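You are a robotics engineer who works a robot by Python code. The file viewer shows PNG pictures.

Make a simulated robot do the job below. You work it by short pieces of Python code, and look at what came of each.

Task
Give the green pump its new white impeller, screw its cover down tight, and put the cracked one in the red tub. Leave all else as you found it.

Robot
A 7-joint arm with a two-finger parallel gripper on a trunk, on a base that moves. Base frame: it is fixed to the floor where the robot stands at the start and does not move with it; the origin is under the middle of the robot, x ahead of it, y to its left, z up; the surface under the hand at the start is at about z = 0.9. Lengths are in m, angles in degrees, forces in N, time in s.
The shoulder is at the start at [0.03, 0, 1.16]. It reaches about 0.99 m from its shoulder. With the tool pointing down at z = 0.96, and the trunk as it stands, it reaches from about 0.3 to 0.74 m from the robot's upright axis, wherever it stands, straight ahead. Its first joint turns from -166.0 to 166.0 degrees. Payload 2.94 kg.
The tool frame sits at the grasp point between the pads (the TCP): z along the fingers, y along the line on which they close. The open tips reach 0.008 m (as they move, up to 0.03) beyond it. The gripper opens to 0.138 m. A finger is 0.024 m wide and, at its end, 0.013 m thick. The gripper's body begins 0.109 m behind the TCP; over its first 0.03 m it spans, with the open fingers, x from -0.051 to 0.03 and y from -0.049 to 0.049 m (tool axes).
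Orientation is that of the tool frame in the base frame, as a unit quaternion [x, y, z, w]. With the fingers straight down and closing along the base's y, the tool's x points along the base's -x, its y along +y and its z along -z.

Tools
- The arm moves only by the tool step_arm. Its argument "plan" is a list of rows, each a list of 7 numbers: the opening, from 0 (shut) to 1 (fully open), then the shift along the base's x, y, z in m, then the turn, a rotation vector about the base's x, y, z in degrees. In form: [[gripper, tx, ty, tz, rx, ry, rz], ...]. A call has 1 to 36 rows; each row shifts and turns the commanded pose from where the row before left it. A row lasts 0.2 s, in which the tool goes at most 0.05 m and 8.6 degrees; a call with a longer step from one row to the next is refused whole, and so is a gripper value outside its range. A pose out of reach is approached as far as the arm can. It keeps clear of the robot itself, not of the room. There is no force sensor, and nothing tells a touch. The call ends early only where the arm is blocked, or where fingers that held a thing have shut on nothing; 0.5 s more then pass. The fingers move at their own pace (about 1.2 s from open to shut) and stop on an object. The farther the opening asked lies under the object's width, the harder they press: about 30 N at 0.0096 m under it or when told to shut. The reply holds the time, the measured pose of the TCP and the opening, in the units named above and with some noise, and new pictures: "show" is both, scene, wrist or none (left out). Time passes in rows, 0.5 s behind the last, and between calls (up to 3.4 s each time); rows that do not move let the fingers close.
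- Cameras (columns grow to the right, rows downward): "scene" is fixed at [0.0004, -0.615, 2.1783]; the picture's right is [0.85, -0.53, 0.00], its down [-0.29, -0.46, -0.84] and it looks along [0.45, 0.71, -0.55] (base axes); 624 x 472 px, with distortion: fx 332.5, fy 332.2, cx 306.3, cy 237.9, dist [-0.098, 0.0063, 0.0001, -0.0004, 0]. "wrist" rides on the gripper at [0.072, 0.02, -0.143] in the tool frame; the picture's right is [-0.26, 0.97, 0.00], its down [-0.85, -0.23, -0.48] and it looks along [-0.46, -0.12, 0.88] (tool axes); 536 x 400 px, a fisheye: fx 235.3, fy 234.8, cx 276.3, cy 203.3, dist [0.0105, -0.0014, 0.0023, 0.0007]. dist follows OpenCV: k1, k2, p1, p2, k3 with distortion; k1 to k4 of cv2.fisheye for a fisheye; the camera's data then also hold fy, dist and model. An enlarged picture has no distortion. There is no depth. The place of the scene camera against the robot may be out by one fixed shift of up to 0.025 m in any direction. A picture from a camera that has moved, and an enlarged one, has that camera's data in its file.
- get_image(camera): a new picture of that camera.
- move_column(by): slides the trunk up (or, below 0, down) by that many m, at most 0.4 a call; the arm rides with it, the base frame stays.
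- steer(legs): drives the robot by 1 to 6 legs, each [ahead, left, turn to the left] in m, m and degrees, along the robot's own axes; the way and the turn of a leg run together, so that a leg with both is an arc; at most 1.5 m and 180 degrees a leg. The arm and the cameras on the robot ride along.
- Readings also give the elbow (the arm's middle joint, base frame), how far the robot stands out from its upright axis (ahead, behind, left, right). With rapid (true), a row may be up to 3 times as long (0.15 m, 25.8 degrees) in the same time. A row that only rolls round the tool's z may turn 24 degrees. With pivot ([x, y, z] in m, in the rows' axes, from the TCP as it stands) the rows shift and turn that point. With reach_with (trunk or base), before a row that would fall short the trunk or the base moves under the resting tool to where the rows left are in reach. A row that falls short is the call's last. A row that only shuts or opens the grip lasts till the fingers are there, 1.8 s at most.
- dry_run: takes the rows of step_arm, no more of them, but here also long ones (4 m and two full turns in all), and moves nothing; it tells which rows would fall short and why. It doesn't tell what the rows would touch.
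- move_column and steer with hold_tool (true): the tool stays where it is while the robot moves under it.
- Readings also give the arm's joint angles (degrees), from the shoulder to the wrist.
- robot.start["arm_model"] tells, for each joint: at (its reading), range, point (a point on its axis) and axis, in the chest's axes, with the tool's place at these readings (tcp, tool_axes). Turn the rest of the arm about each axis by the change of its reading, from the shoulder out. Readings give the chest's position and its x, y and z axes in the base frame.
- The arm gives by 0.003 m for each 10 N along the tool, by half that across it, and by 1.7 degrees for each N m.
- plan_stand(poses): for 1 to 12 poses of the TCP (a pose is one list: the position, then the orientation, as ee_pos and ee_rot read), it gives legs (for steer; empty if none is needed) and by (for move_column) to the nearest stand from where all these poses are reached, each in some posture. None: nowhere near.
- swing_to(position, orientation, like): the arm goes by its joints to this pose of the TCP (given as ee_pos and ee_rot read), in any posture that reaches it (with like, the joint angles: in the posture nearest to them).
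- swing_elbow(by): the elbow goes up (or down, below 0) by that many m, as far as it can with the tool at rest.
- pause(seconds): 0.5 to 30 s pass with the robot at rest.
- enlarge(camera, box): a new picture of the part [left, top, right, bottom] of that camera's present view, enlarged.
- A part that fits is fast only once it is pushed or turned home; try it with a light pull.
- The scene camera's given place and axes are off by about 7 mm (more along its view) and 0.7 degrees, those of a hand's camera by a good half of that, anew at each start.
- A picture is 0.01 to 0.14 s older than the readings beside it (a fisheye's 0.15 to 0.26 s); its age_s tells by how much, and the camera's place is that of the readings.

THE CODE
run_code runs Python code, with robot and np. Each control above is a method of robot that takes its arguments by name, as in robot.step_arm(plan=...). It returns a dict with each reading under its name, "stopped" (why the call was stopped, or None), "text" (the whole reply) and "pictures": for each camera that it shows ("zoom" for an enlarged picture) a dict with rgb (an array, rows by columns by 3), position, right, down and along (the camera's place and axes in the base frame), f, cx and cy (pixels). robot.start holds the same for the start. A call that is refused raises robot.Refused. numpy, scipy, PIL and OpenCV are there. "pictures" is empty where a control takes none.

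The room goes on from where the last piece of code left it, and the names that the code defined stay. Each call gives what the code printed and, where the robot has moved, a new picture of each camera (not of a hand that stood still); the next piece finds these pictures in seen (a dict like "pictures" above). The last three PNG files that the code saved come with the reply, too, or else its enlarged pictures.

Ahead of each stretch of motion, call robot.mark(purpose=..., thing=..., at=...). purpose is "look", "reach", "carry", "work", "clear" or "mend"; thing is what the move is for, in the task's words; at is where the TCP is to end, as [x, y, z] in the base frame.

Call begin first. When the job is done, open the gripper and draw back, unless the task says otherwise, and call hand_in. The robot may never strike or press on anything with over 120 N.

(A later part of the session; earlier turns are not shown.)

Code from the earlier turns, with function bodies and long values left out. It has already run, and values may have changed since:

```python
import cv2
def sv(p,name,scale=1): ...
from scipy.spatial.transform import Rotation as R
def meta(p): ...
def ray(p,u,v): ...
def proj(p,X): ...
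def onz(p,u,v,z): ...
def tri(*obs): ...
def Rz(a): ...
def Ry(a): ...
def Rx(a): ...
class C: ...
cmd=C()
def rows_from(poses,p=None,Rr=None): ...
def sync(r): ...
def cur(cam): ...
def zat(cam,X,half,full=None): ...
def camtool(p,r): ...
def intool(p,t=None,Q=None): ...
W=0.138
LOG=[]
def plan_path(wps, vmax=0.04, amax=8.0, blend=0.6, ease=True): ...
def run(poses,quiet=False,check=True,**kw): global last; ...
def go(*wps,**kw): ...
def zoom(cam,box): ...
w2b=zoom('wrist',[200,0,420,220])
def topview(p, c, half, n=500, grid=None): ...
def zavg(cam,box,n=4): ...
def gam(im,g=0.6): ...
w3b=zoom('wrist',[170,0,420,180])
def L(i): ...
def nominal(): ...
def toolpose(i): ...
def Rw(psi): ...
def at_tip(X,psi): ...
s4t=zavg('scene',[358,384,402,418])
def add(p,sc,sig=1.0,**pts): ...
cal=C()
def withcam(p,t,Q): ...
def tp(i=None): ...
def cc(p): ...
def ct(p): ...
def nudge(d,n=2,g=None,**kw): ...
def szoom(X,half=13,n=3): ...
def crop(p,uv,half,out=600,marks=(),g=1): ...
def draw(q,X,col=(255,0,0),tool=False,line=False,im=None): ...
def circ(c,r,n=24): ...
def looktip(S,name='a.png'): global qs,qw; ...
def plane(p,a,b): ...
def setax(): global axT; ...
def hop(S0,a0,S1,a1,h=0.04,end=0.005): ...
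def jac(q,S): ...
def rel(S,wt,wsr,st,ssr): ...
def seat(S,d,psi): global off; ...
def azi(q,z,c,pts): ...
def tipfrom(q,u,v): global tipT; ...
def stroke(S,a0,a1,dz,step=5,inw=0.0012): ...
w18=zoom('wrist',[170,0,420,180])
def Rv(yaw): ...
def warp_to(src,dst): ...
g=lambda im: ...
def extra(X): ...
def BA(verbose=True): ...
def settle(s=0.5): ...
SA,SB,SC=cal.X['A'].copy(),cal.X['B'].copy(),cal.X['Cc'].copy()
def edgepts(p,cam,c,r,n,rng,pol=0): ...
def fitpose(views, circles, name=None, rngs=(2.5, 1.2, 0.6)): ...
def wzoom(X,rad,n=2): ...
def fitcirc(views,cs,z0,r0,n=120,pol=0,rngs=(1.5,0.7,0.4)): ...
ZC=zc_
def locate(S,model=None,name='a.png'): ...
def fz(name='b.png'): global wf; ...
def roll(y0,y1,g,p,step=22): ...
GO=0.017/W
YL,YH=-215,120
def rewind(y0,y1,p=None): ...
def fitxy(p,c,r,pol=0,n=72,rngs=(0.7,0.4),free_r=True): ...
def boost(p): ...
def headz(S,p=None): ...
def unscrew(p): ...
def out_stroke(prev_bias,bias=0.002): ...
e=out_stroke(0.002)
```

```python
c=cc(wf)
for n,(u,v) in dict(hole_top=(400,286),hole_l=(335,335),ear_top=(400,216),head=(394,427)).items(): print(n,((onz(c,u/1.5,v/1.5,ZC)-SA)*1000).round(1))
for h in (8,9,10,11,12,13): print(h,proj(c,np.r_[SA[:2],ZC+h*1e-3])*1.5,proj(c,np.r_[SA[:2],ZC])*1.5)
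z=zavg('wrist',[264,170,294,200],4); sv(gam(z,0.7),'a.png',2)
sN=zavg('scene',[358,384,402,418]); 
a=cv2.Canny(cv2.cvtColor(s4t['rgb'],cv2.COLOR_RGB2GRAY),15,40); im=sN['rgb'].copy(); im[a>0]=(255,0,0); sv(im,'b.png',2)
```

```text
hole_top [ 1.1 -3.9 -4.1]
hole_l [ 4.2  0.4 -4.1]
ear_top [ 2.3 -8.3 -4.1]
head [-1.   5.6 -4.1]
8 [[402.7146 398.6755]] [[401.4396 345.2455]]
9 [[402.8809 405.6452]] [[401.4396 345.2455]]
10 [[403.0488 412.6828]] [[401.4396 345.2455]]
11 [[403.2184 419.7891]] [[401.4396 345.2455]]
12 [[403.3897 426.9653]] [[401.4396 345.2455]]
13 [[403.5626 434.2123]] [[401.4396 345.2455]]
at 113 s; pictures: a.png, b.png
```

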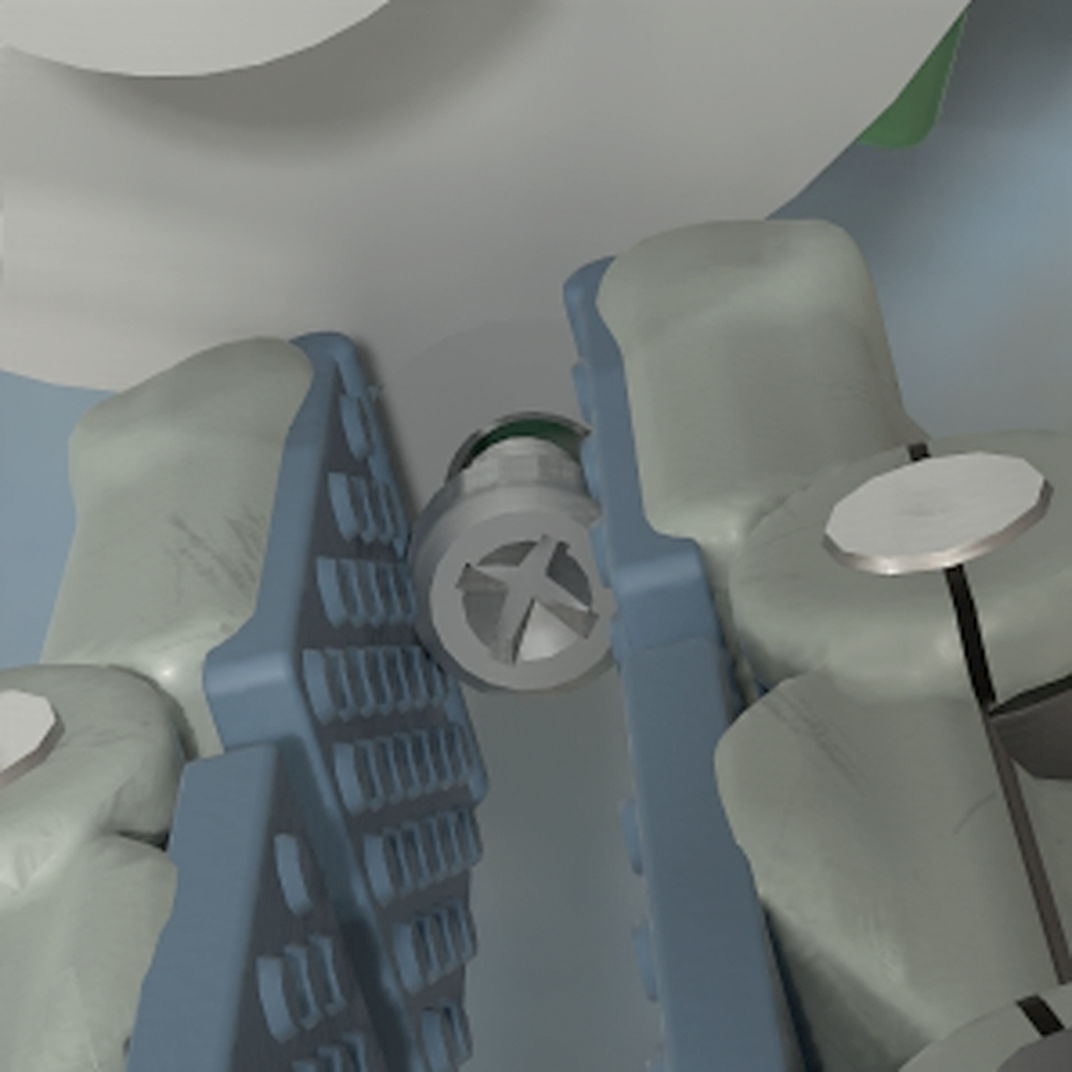

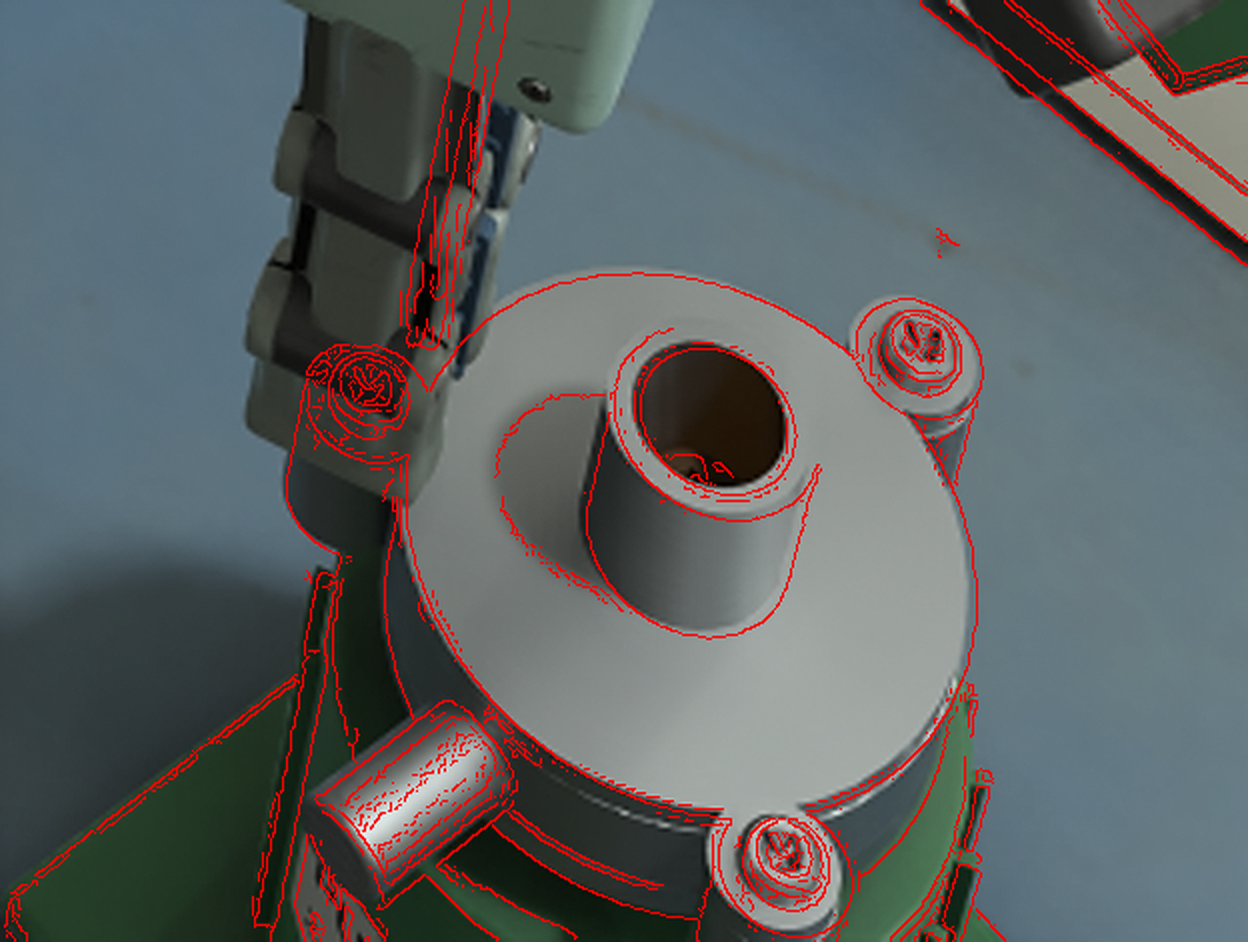

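```python
nudge([0,0,0.003],1); settle(); locate(SA,name=None); fz(); sv(gam(szoom(SA+[0,0,0.005],14,3),0.8),'c.png',1.5)
AM=robot.start['arm_model']
def FK(r):
    Rm=R.identity(); p=np.array(AM['tcp'],float); Q=R.from_matrix(np.array(AM['tool_axes']).T)
    for j in range(6,-1,-1):
        Rj=R.from_rotvec(np.array(AM['axis'][j])*np.radians(r['joint angles'][j]-AM['at'][j])); p=np.array(AM['point'][j])+Rj.apply(p-np.array(AM['point'][j])); Q=Rj*Q
    Cm=np.array(r['chest axes']).T
    return np.array(r['chest position'])+Cm@p
for l in LOG[-22:]: print(l['r']['time'],((FK(l['r'])-l['p'])*1000).round(1),((np.array(l['r']['ee_pos'])-l['p'])*1000).round(1),l['r']['chest position'],round(l['cam']['position'][2]-l['p'][2],4))
```

```text
t=113.4 n=1 pos [ 0.549  -0.1689  1.0675] err mm [ 1.1  0.8 -0.7] rot err [ 0.02  0.26 -0.67] open 0.0106 J [51.3, 24.0, 16.8, 95.3, -7.7, 61.9, -151.8] 
t=113.9 pos [ 0.5491 -0.169   1.0675] err mm [ 1.2  0.7 -0.7] rot err [ 0.02  0.26 -0.67] open 0.0106 [51.3, 24.0, 16.8, 95.2, -7.7, 61.9, -151.8]
fit d [ 0.64 -1.78  0.02  2.51 -0.76  6.52] inliers 202 / 230 rms 0.31
S in tool mm [-0.12  0.18 36.89] gap 8.59 world offset of tips [ 0.23 -0.03] act-cmd [ 0.3 -1.5 -0.3]
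56.6 [ 1.5 -1.4  0.5] [ 1.5 -1.3  0.5] [0.1301, 0.1412, 1.1598] 0.1438
59.0 [ 0.6 -0.5 -0.3] [ 1.  -0.7  0.2] [0.1298, 0.1412, 1.1598] 0.1426
59.5 [ 0.9 -0.2 -0.3] [ 1.  -0.6  0.2] [0.1298, 0.1411, 1.1598] 0.1426
61.6 [ 0.9 -1.2  0. ] [ 2.1 -1.3  0.3] [0.1306, 0.1407, 1.1598] 0.1437
65.3 [ 0.5 -1.5  0.5] [ 1.5 -0.7  0.2] [0.1301, 0.1412, 1.1598] 0.1433
65.8 [ 0.7 -0.9 -0. ] [ 1.5 -0.6  0.2] [0.1301, 0.1412, 1.1598] 0.143
70.0 [ 0.7 -0.5  0.2] [ 0.7 -0.2 -0. ] [0.1299, 0.1414, 1.1598] 0.1443
73.6 [0.4 0.6 0.2] [ 0.5  0.1 -0.2] [0.1303, 0.1414, 1.1595] 0.1436
74.1 [0.9 0.2 0.4] [ 0.4 -0.  -0.2] [0.1301, 0.1412, 1.1596] 0.1436
78.4 [0.3 0.7 1.4] [ 0.   0.6 -0.6] [0.1302, 0.1418, 1.1611] 0.142
82.1 [-0.7 -0.2 -1.2] [ 0.2  0.1 -0.6] [0.1296, 0.1408, 1.1592] 0.1425
86.1 [-0.5 -0.2 -1.1] [ 0.4  0.2 -0.9] [0.1294, 0.1407, 1.1592] 0.1433
86.6 [-0.5 -0.2 -1.1] [ 0.4  0.1 -0.9] [0.1294, 0.1407, 1.1592] 0.1433
87.0 [-0.1 -0.5 -2.4] [ 0.4  0.2 -3.8] [0.1303, 0.1399, 1.1608] 0.1404
87.5 [-0.1 -0.5 -2.3] [ 0.3  0.2 -3.8] [0.1303, 0.1399, 1.1609] 0.1404
95.7 [ 0.6 -1.1 -1. ] [ 0.8 -0.7 -2.5] [0.1299, 0.1404, 1.161] 0.1405
103.7 [-0.8 -0.4 -0.9] [-0.6  0.5 -2.5] [0.1298, 0.1404, 1.1605] 0.1414
104.2 [-0.5 -0.  -1.1] [-0.4  0.7 -2.7] [0.1299, 0.1404, 1.1605] 0.1404
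112.3 [ 1.3 -0.4 -0.2] [ 1.7  0.8 -2.6] [0.1299, 0.1404, 1.1605] 0.1408
112.8 [-0.1 -0.4 -0.8] [ 1.6  0.9 -2.3] [0.1299, 0.1404, 1.1605] 0.1422
113.4 [0.6 0.1 0.5] [ 1.1  0.8 -0.7] [0.1299, 0.1404, 1.1605] 0.1418
113.9 [ 1.1 -0.4  1.1] [ 1.2  0.7 -0.7] [0.1299, 0.1404, 1.1605] 0.1418
at 114 s; pictures: scene, wrist, b.png, c.png
```

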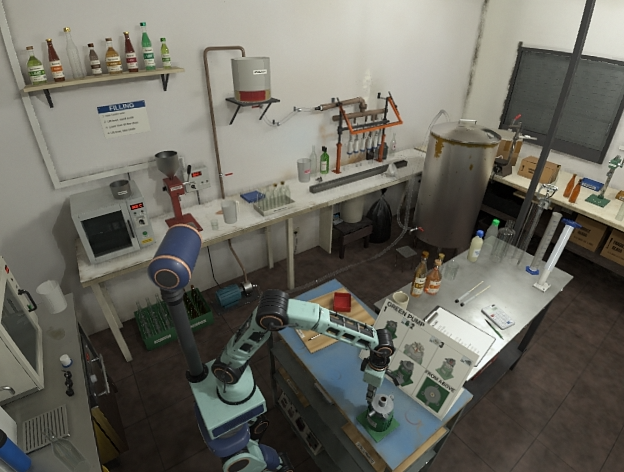

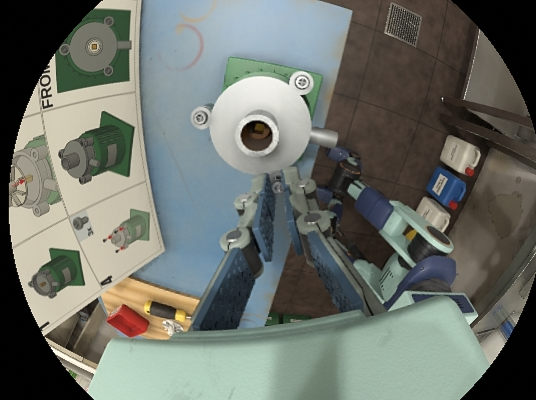

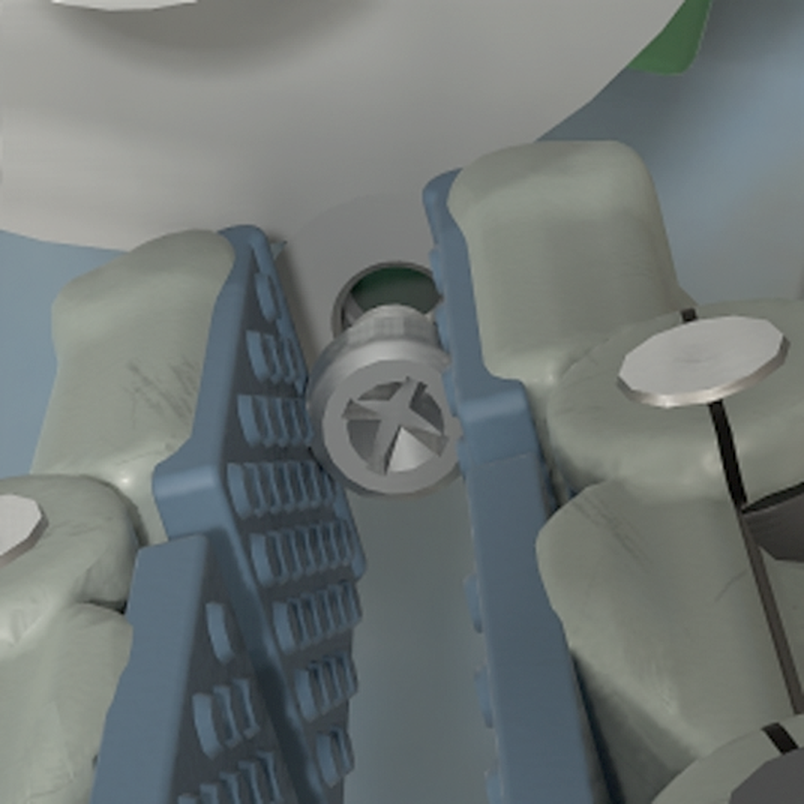

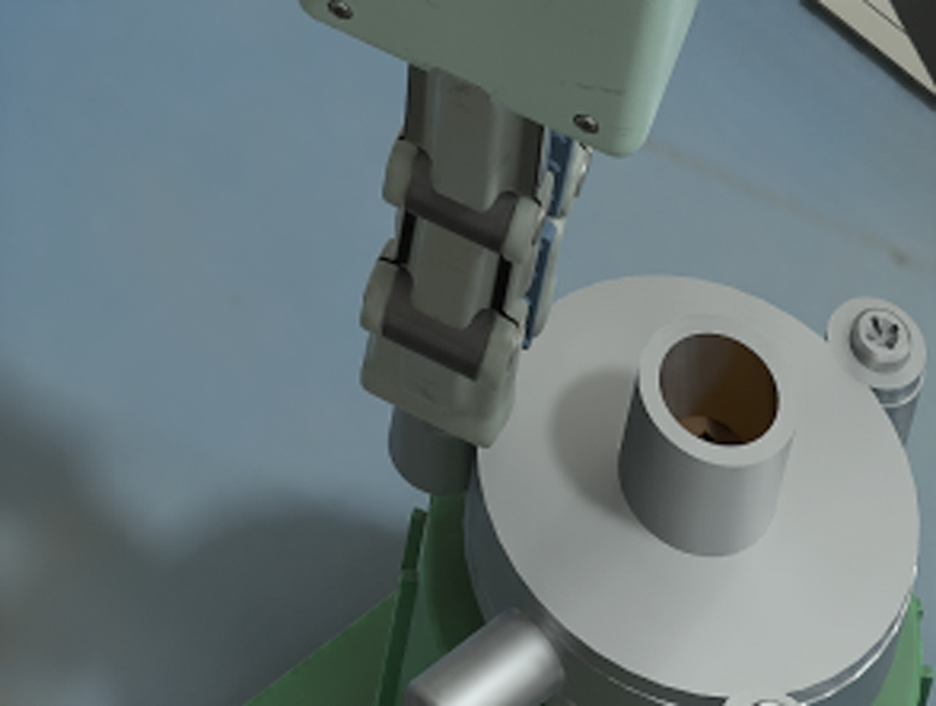

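```python
H1,H2,H3=[cal.X[n].copy() for n in ('h1','h2','h3')]
zh,rh=fitcirc([w2b,w3b,w18],[H1,H2,H3],H1[2],0.0034,30,1)
YB=-110
tg=H3+[0,0,0.038+0.008]
robot.mark(purpose='carry',thing='cover screw',at=(H3+[0,0,0.032]).tolist())
def transfer(g,y0,y1,tg,lift=0.035,g1=None,zmid=1.12,down=0.035):
    g1=g if g1 is None else g1; p0=cmd.p.copy(); Y=lambda s:Rv(y0+(y1-y0)*s); dy=abs(y1-y0); e=min(0.08,12/max(dy,1))
    a=p0+[0,0,lift]; b=tg+[0,0,down]; wps=[(g,p0+[0,0,0.012],Y(0),0.015),(g,a,Y(e),0.025)]
    for s in (0.15,0.4,0.6,0.85):
        m=a+(b-a)*s; m[2]+=0.045*np.sin(np.pi*s)**0.7; wps.append((g+(g1-g)*s,m,Y(e+(1-2*e)*s)))
    wps+=[(g1,b,Y(1-e)),(g1,tg+[0,0,0.008],Y(1),0.025),(g1,tg,Y(1),0.012)]
    return plan_path(wps,amax=8.45,vmax=0.045)
ps=transfer(0,YH,YB,tg); print(len(ps)); run(ps); settle()
BLK=[(np.r_[H[:2],zh],rh,30,1) for H in (H1,H2,H3)]
p=wzoom(H2,0.06); t,Q=fitpose([p],BLK,'a.png'); print(Q.inv().apply(H3-t)); fz(); sv(gam(szoom(H3+[0,0,0.005],14,3),0.8),'c.png',1.5)
```

```text
z,r mm [914.7    3.48] 270 270
30
t=120.6 n=30 pos [0.6027 0.386  0.9599] err mm [-1.3 -1.1 -0.9] rot err [ 0.09  0.07 -0.36] open 0.0106 J [-27.4, 33.3, 2.2, 99.3, -1.5, 47.5, 140.5] 
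t=121.1 pos [0.6027 0.3859 0.9596] err mm [-1.3 -1.2 -1.2] rot err [ 0.09  0.07 -0.36] open 0.0106 [-27.4, 33.4, 2.1, 99.3, -1.5, 47.5, 140.5]
fit d [-0.2   0.54 -0.28 -0.01 -0.    0.  ] inliers 21 / 25 rms 0.35
[0.002  0.0006 0.0443]
at 121 s; pictures: scene, wrist, a.png, b.png, c.png
```

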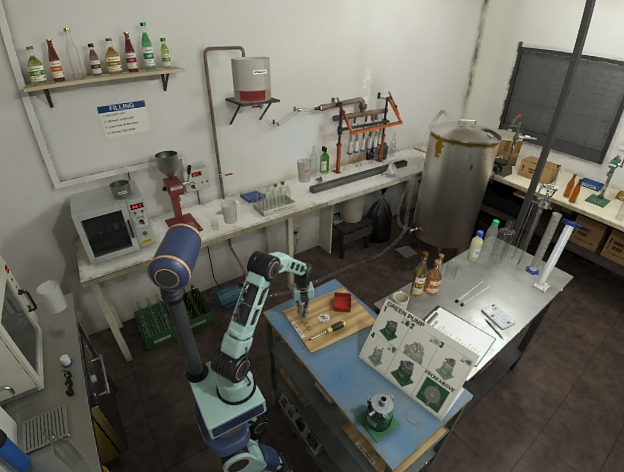

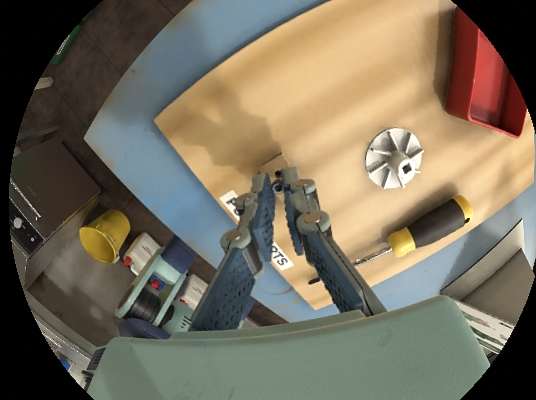

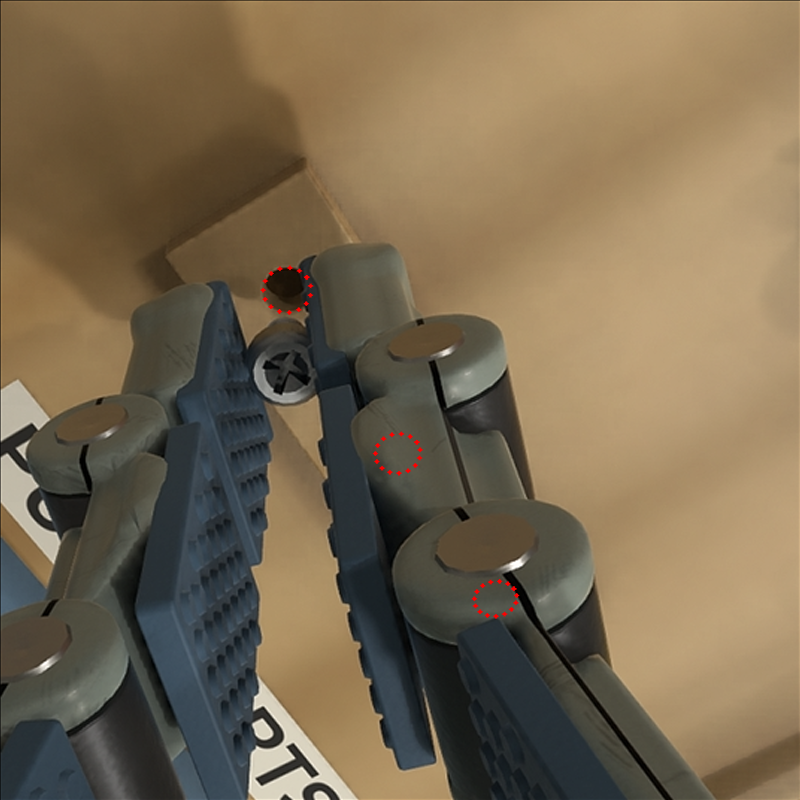

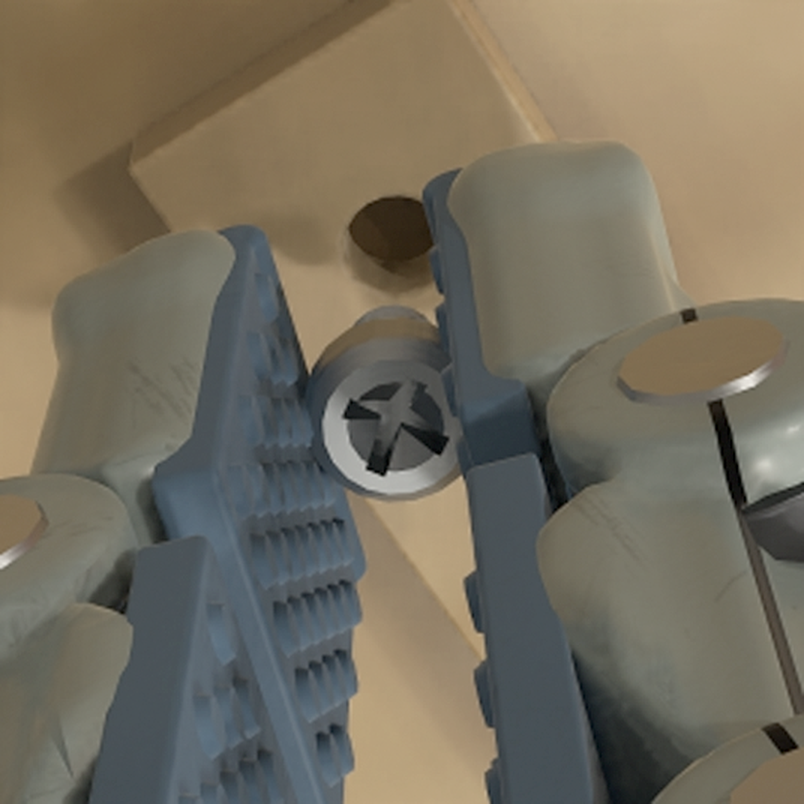

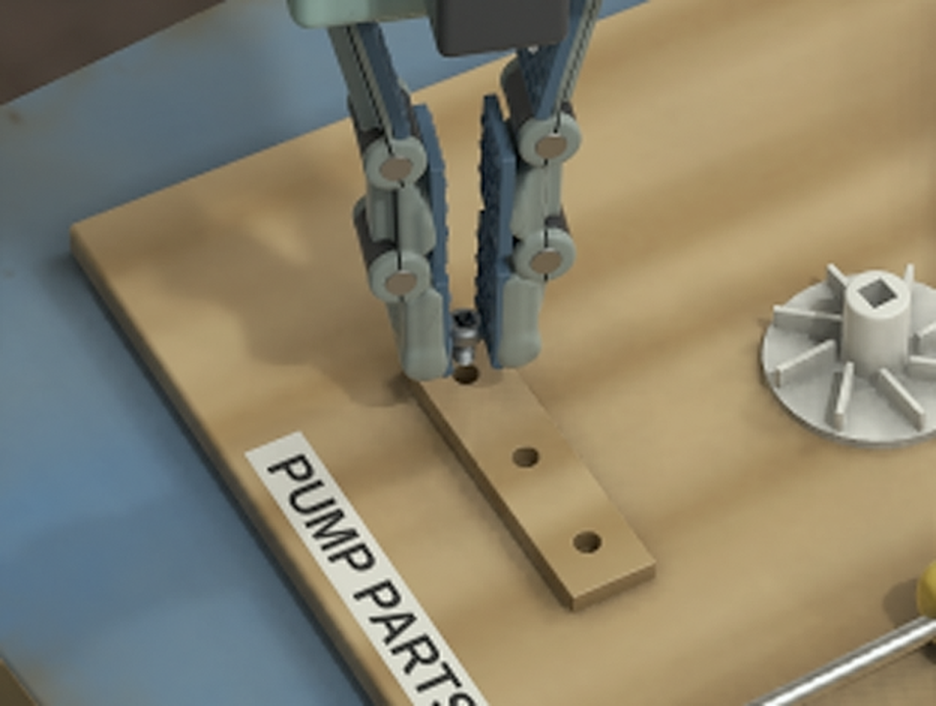

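```python
def look2(S,name='a.png',hw=0.016,dz=0.008,g=0.7):
    global qw,qs
    M=np.array(S)+[0,0,dz]
    w=wzoom(M,hw*1.25,3); s=szoom(M,14,5)
    cw=cc(w); cs=cc(s)
    qw=crop(w,proj(cw,M)[0],w['f']*hw/np.linalg.norm(M-cw['position']),700,g=g); qs=crop(s,proj(cs,M)[0],s['f']*hw*1.3/np.linalg.norm(M-cs['position']),700,g=g)
    sv(np.hstack([qw['rgb'],qs['rgb']]),name)
look2(H3,dz=0.01)
```

```text
at 121 s; pictures: a.png
```

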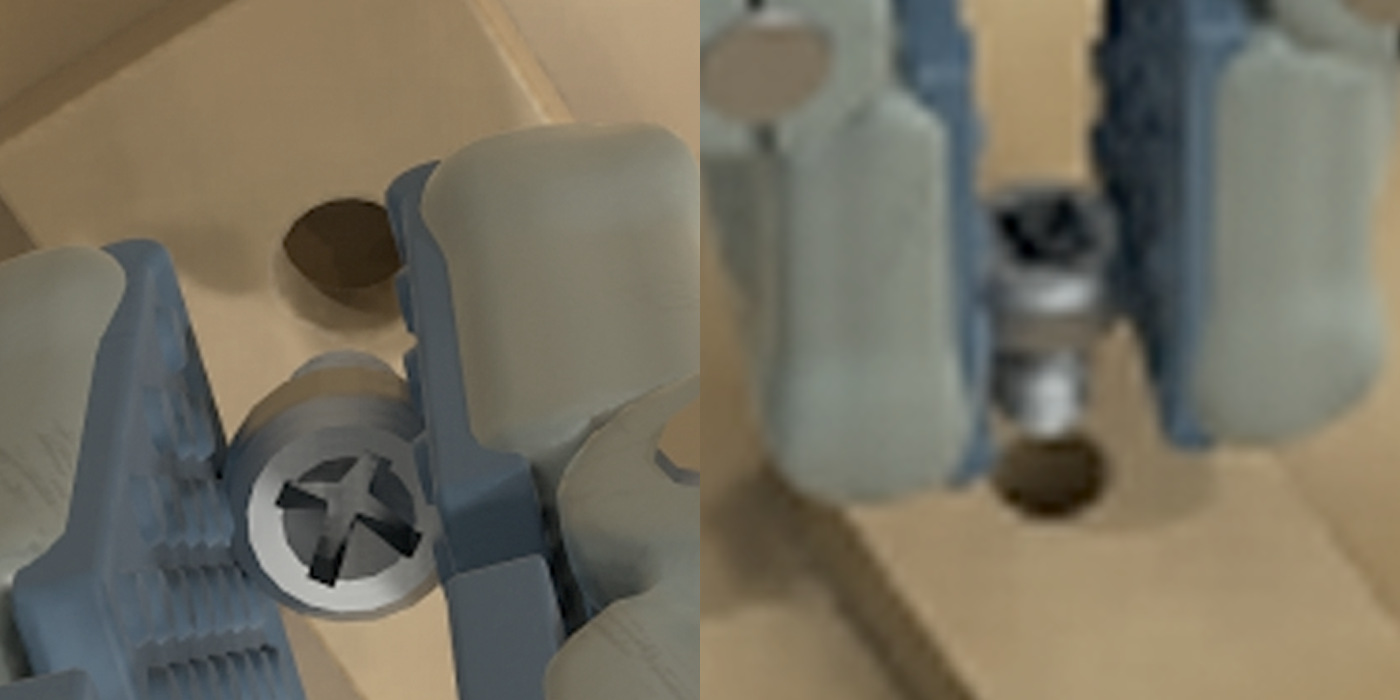

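```python
def t2(w,s,name=''):
    X,e=tri((cc(qw),*w),(cc(qs),*s)); t,Q=tp(); print(name,X,e,'tool mm',(Q.inv().apply(X-t)*1000).round(1)); return X
Xh=t2((347,264),(352,475),'hole'); Xt=t2((346,519),(349,229),'head'); Xe=t2((343,400),(342,398),'shank end'); Xp=t2((160,240),(290,480),'(pad?)')
print((Xt-Xh)*1000,(Xe-Xh)*1000,H3)
```

```text
hole [0.6041 0.3871 0.9145] [0.0001, 0.0001] tool mm [ 2.1  0.7 44.7]
head [0.6025 0.385  0.9373] [0.0002, 0.0002] tool mm [-0.5 -0.1 21.8]
shank end [0.6021 0.3849 0.9239] [0.0, 0.0] tool mm [-0.7 -0.4 35.2]
(pad?) [0.5994 0.3914 0.9131] [0.0027, 0.0027] tool mm [ 4.4 -5.2 46.1]
[-1.57   -2.126  22.8719] [-1.9421 -2.2287  9.4117] [0.604  0.3871 0.9148]
at 121 s; pictures: none, as the robot has not moved
```

```python
nudge([0.0018,0.0022,-0.0068],2); settle(); look2(H3,dz=0.01)
```

```text
t=121.8 n=2 pos [0.6067 0.3872 0.9513] err mm [ 0.9 -2.1 -2.7] rot err [-0.04  0.25 -0.36] open 0.0106 J [-27.5, 34.5, 2.1, 98.7, -1.5, 47.0, 140.6] 
t=122.3 pos [0.6066 0.387  0.9517] err mm [ 0.8 -2.3 -2.3] rot err [ 0.09  0.07 -0.36] open 0.0106 [-27.5, 34.4, 2.1, 98.8, -1.5, 46.9, 140.6]
at 122 s; pictures: scene, wrist, a.png
```

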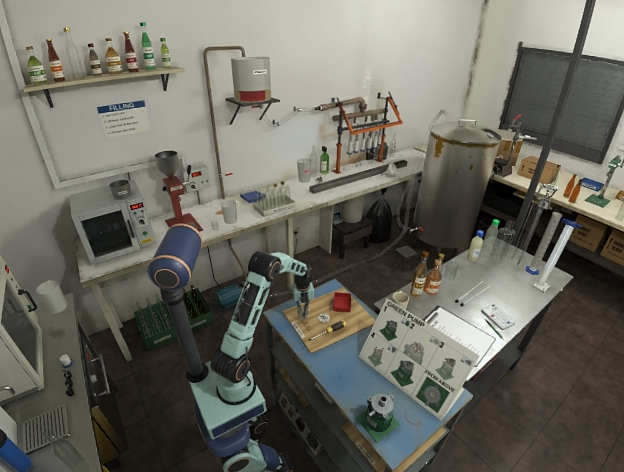

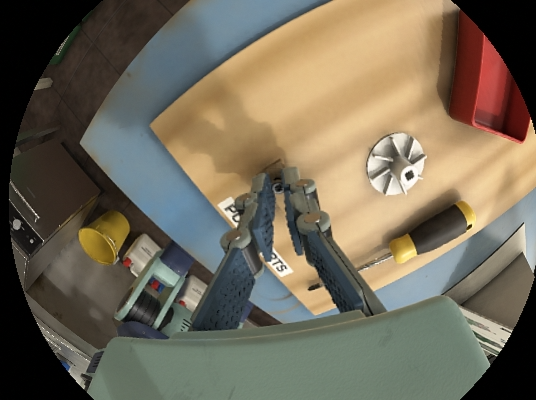

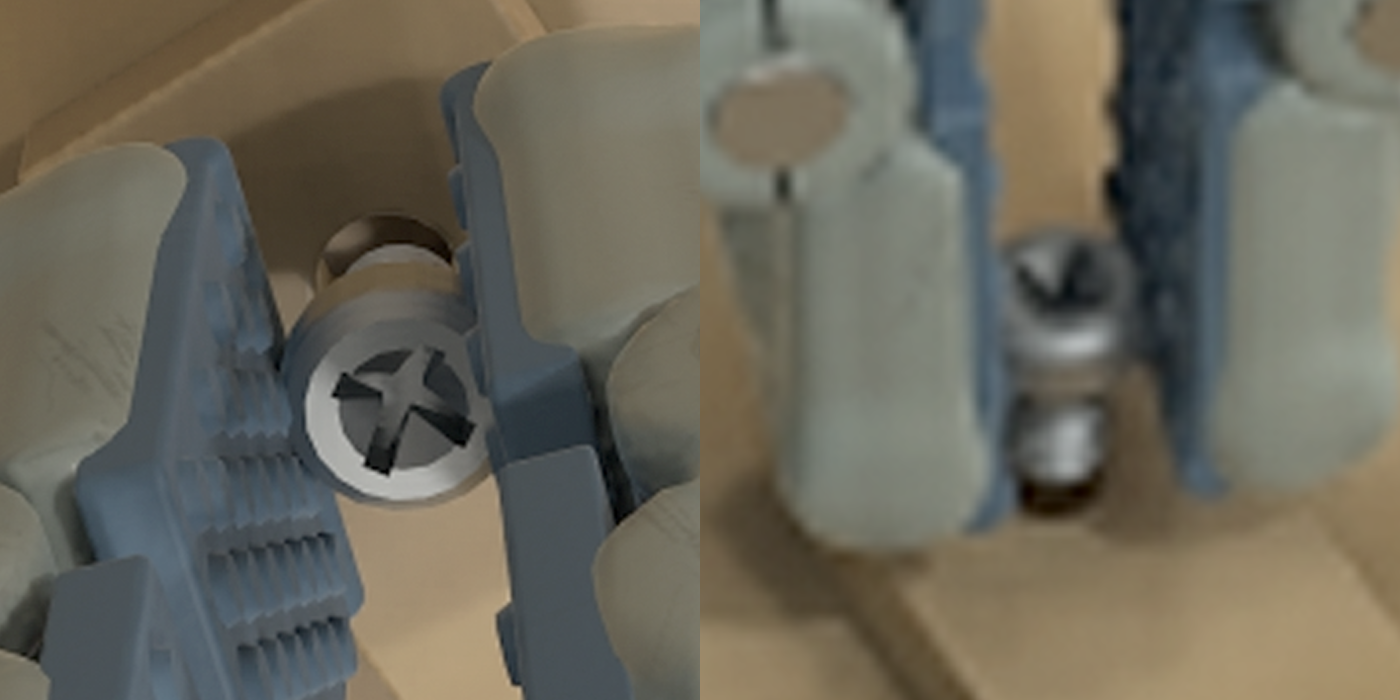

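```python
d=rel(H3,(398,292),(389,279),(358,444),(352,475))
nudge([-d[0],-d[1],-(d[2]+0.0037)],2); settle(); look2(H3,dz=0.006)
```

```text
tip-S [ 0.53 -0.01  2.26] res [-0.1  0.   0.2  0. ]
t=122.9 n=2 pos [0.6045 0.3895 0.9467] err mm [-0.8  0.2 -1.3] rot err [ 0.09  0.07 -0.36] open 0.0106 J [-27.7, 34.9, 2.0, 99.0, -1.5, 46.3, 140.8] 
t=123.4 pos [0.6043 0.3895 0.9466] err mm [-1.   0.2 -1.4] rot err [ 0.09  0.07 -0.36] open 0.0106 [-27.7, 34.9, 2.0, 99.0, -1.5, 46.3, 140.8]
at 123 s; pictures: scene, wrist, a.png
```

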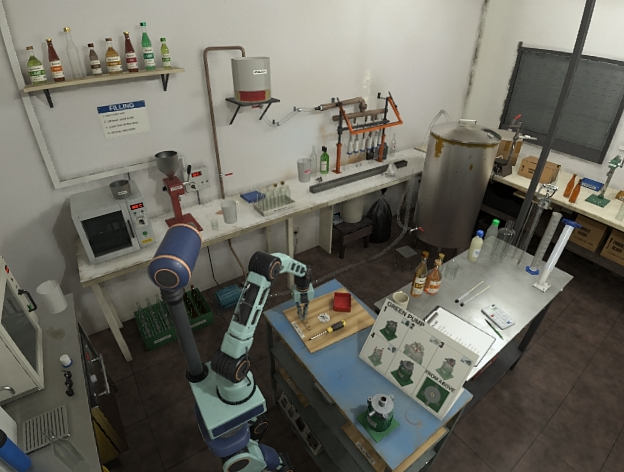

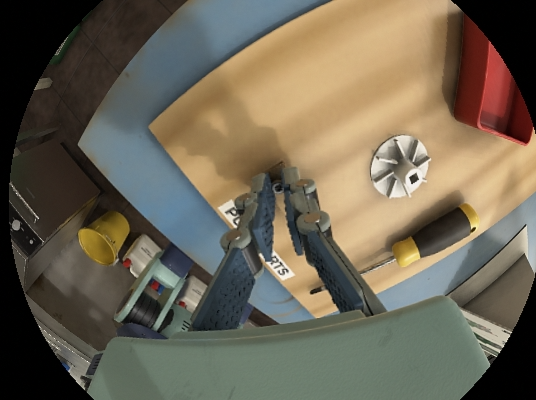

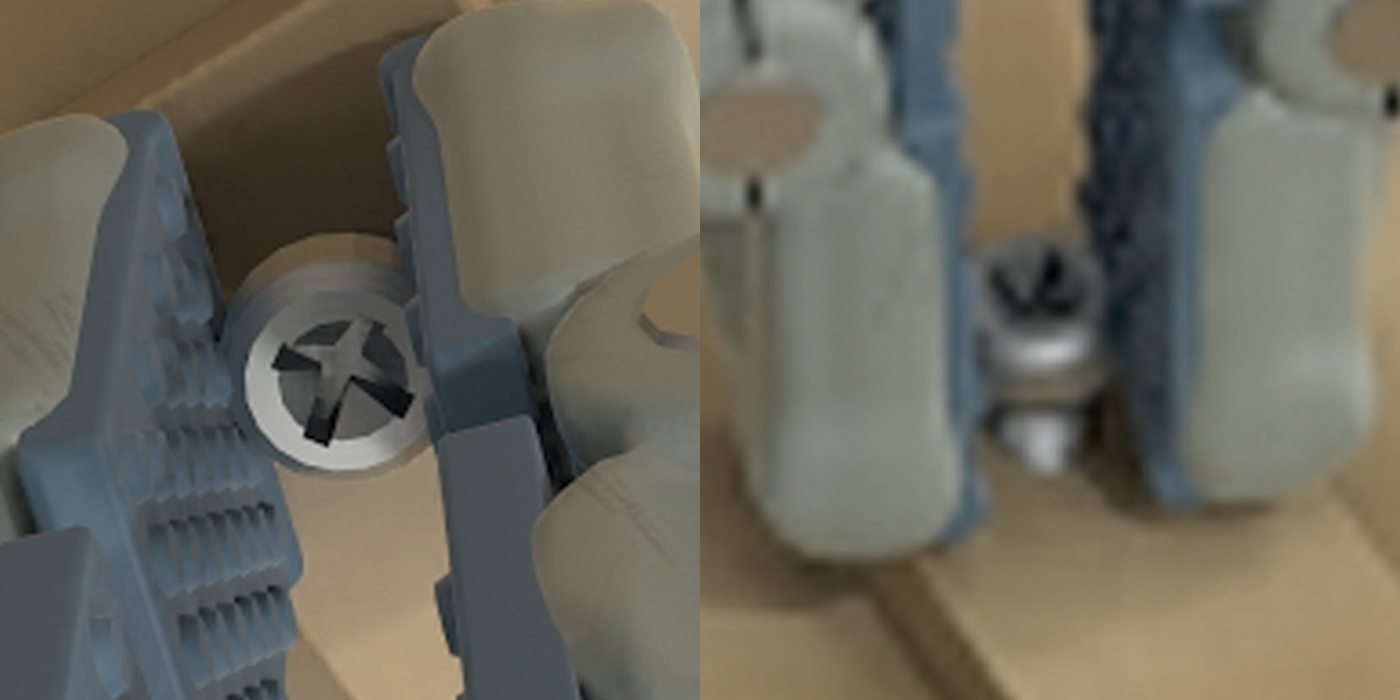

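```python
t2((342,381),(343,283),'head')
p=cmd.p+[0.0002,0,-0.0012]
robot.mark(purpose='clear',thing='cover screw',at=(p+[0,0,0.03]).tolist())
run([(0,p,cmd.R),(0,p,cmd.R),(0.02/W,p,cmd.R)]); settle(); look2(H3,dz=0.006)
```

```text
head [0.6041 0.3878 0.9255] [0.0, 0.0] tool mm [-0.3 -0.2 21.4]
t=124.3 n=3 pos [0.6056 0.3902 0.9453] err mm [ 0.1  0.9 -1.5] rot err [ 0.09  0.07 -0.36] open 0.0197 J [-27.7, 35.0, 2.0, 99.0, -1.5, 46.2, 140.8] 
t=125.1 pos [0.6056 0.3902 0.9453] err mm [ 0.1  0.9 -1.5] rot err [ 0.09  0.07 -0.36] open 0.0197 [-27.7, 35.0, 2.0, 99.0, -1.5, 46.2, 140.8]
at 125 s; pictures: scene, wrist, a.png
```

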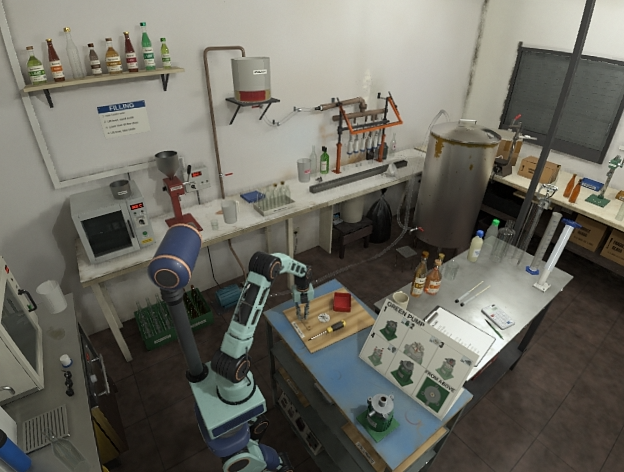

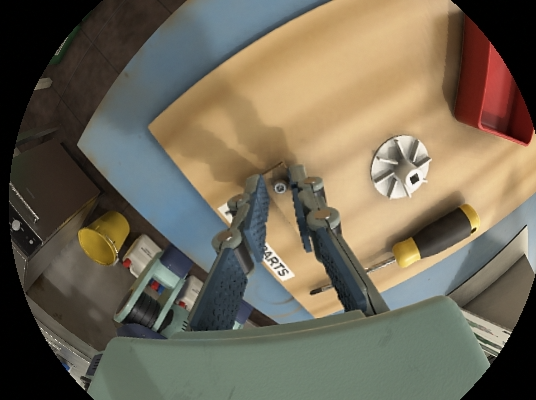

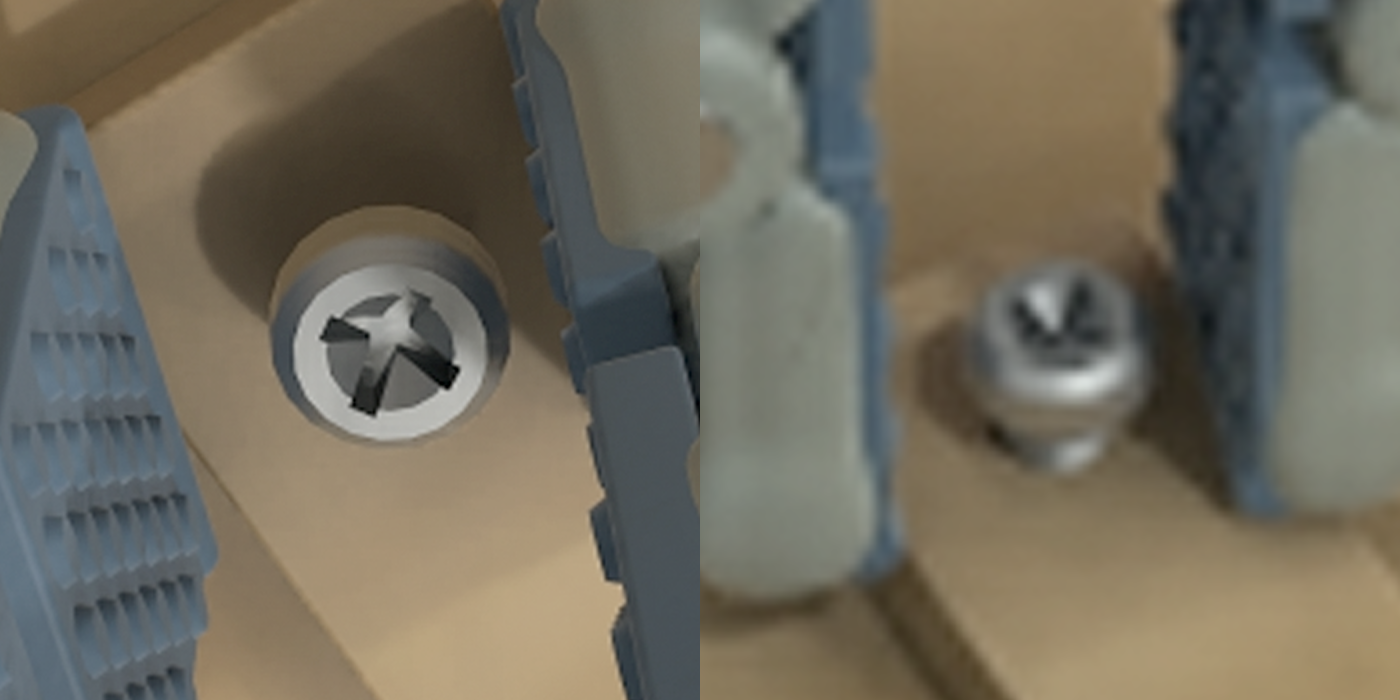

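```python
K3=t2((390,352),(362,322),'head')
tg=np.r_[SB[:2]+[-0.0003,0.0012],ZC+0.0297+0.008]
robot.mark(purpose='reach',thing='cover screw',at=(tg-[0,0,0.008]).tolist())
ps=transfer(0.02/W,YB,YL,tg,lift=0.03,g1=0.018/W,down=0.04); 
for g_,p_,Q_ in ps[-9:]: print(p_)
run(ps); settle(); locate(SB); fz()
```

```text
head [0.6054 0.3869 0.9225] [0.0006, 0.0006] tool mm [-1.1  0.6 23.1]
[ 0.5716 -0.0118  1.1007]
[ 0.5679 -0.0557  1.1054]
[ 0.5642 -0.0996  1.1096]
[ 0.5605 -0.1435  1.1128]
[ 0.5568 -0.1874  1.1124]
[ 0.5534 -0.2274  1.1079]
[ 0.5517 -0.2471  1.0936]
[ 0.5515 -0.2495  1.0761]
[ 0.5515 -0.2495  1.0687]
t=129.5 n=20 pos [ 0.5528 -0.2507  1.0675] err mm [ 1.3 -1.2 -1.2] rot err [-0.07  0.14 -0.75] open 0.0197 J [23.4, 35.6, -32.6, 81.3, 19.6, 68.9, 157.2] 
t=130.0 pos [ 0.5527 -0.2507  1.068 ] err mm [ 1.2 -1.2 -0.7] rot err [-0.11  0.03 -0.64] open 0.0197 [23.4, 35.5, -32.6, 81.4, 19.6, 68.8, 157.2]
fit d [ 0.26  2.21 -4.74  1.54  0.58 -0.87] inliers 64 / 113 rms 0.6
S in tool mm [ 1.4   0.82 32.2 ] gap 3.9 world offset of tips [-0.66  1.48] act-cmd [-0.3  0.3 -5.5]
at 130 s; pictures: scene, wrist, a.png, b.png
```

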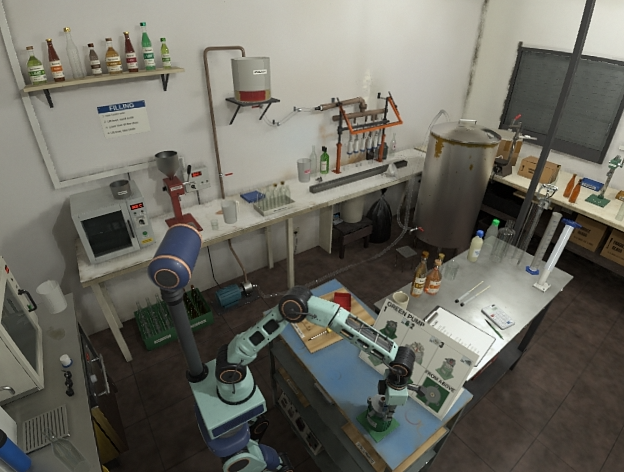

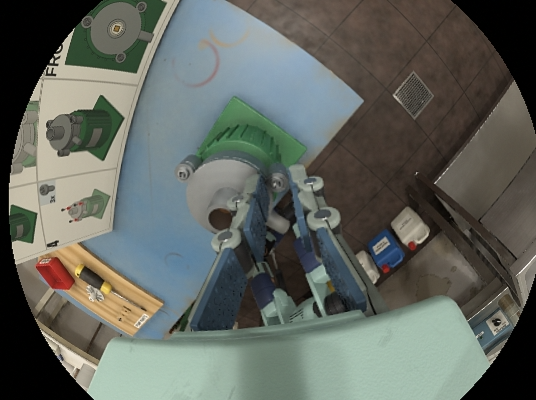

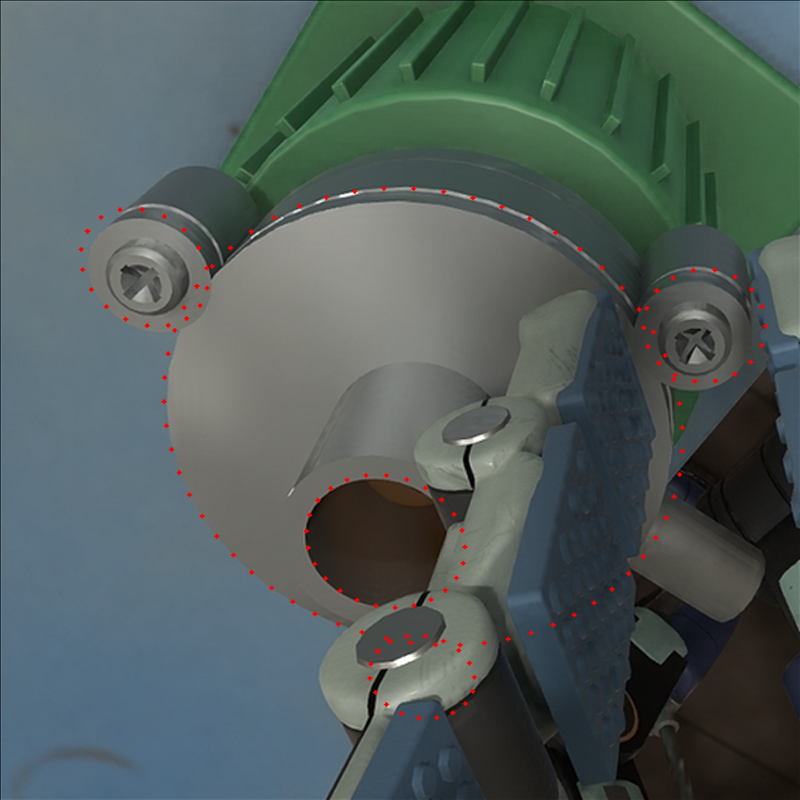

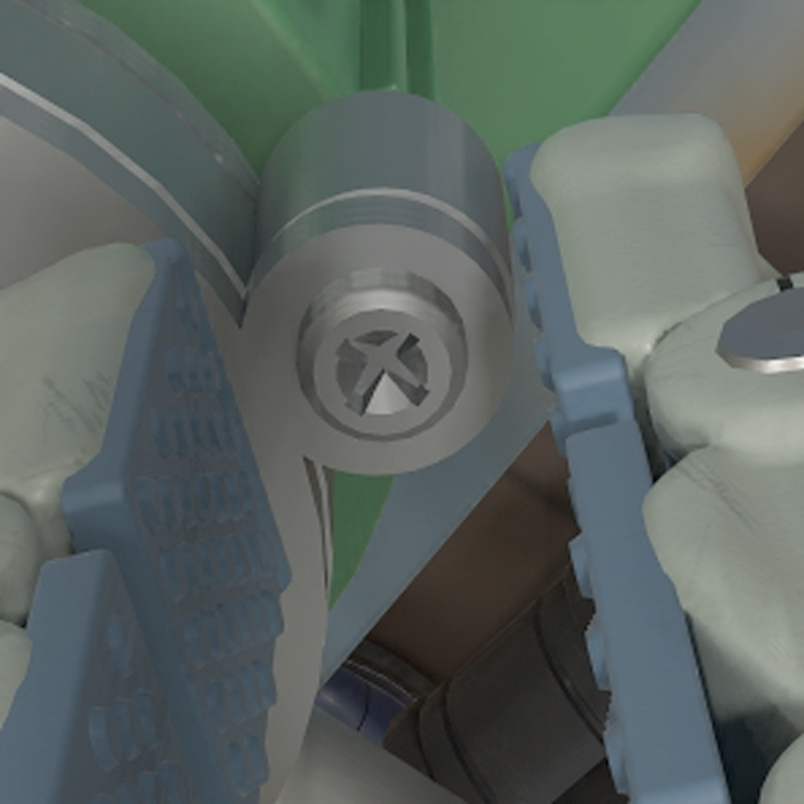

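```python
def head_off(u,v,z,p=None,sc=1.5):
    cal.pose.pop(len(LOG)-1,None); t,Q=tp(); X=onz(cc(p or wf),u/sc,v/sc,z); d=X-(t+Q.apply([0,0,0.026])); print('head',X,'from tips mm',(d*1000).round(1),'act-cmd',((t-cmd.p)*1000).round(1)); return d
d=head_off(381,372,SB[2])
p=np.r_[cmd.p[:2]+d[:2],1.0603]; print(p)
run([(cmd.g,p+[0,0,0.003],cmd.R),(cmd.g,p,cmd.R)]); settle(); fz()
```

```text
head [ 0.5504 -0.2495  1.0352] from tips mm [-0.5  2.  -6.7] act-cmd [-0.6 -2.  -0.8]
[ 0.551  -0.2476  1.0603]
t=130.5 n=2 pos [ 0.5506 -0.2491  1.0615] err mm [-0.4 -1.5  1.2] rot err [-0.11  0.03 -0.64] open 0.0192 J [23.2, 35.6, -32.5, 82.5, 19.8, 67.6, 157.0] 
t=131.0 pos [ 0.5507 -0.249   1.0615] err mm [-0.3 -1.4  1.2] rot err [-0.11  0.03 -0.64] open 0.0192 [23.2, 35.6, -32.5, 82.5, 19.8, 67.6, 157.0]
at 131 s; pictures: scene, wrist, b.png
```

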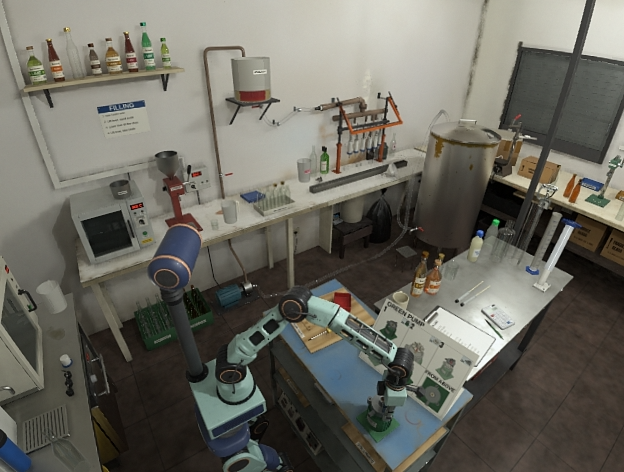

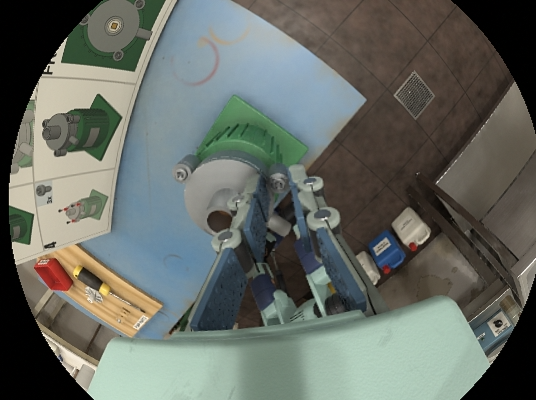

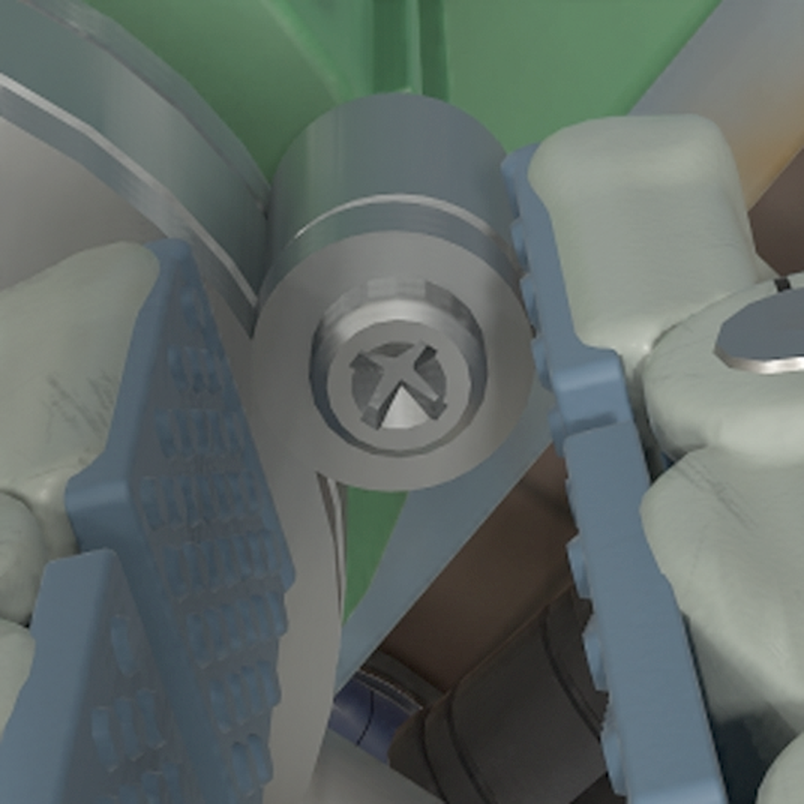

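```python
d=head_off(398,386,SB[2]); wf0=wf
p=cmd.p+[d[0]*.5,d[1]*.5-0.0004,-0.0008]
robot.mark(purpose='work',thing='cover screw',at=p.tolist())
run([(cmd.g,p,cmd.R),(cmd.g,p,cmd.R),(0,p,cmd.R)]+roll(YL,YH,0,p,22.5)); fz()
```

```text
head [ 0.5502 -0.2497  1.0352] from tips mm [ 0.  -0.3 -0.1] act-cmd [-0.9 -1.9  1.1]
t=135.6 n=18 pos [ 0.5506 -0.2492  1.0616] err mm [-0.4 -1.1  2.1] rot err [-0.16 -0.04 -0.77] open 0.0109 J [69.1, 36.9, 37.5, 82.5, -23.3, 68.5, -148.0]
at 136 s; pictures: scene, wrist, b.png
```

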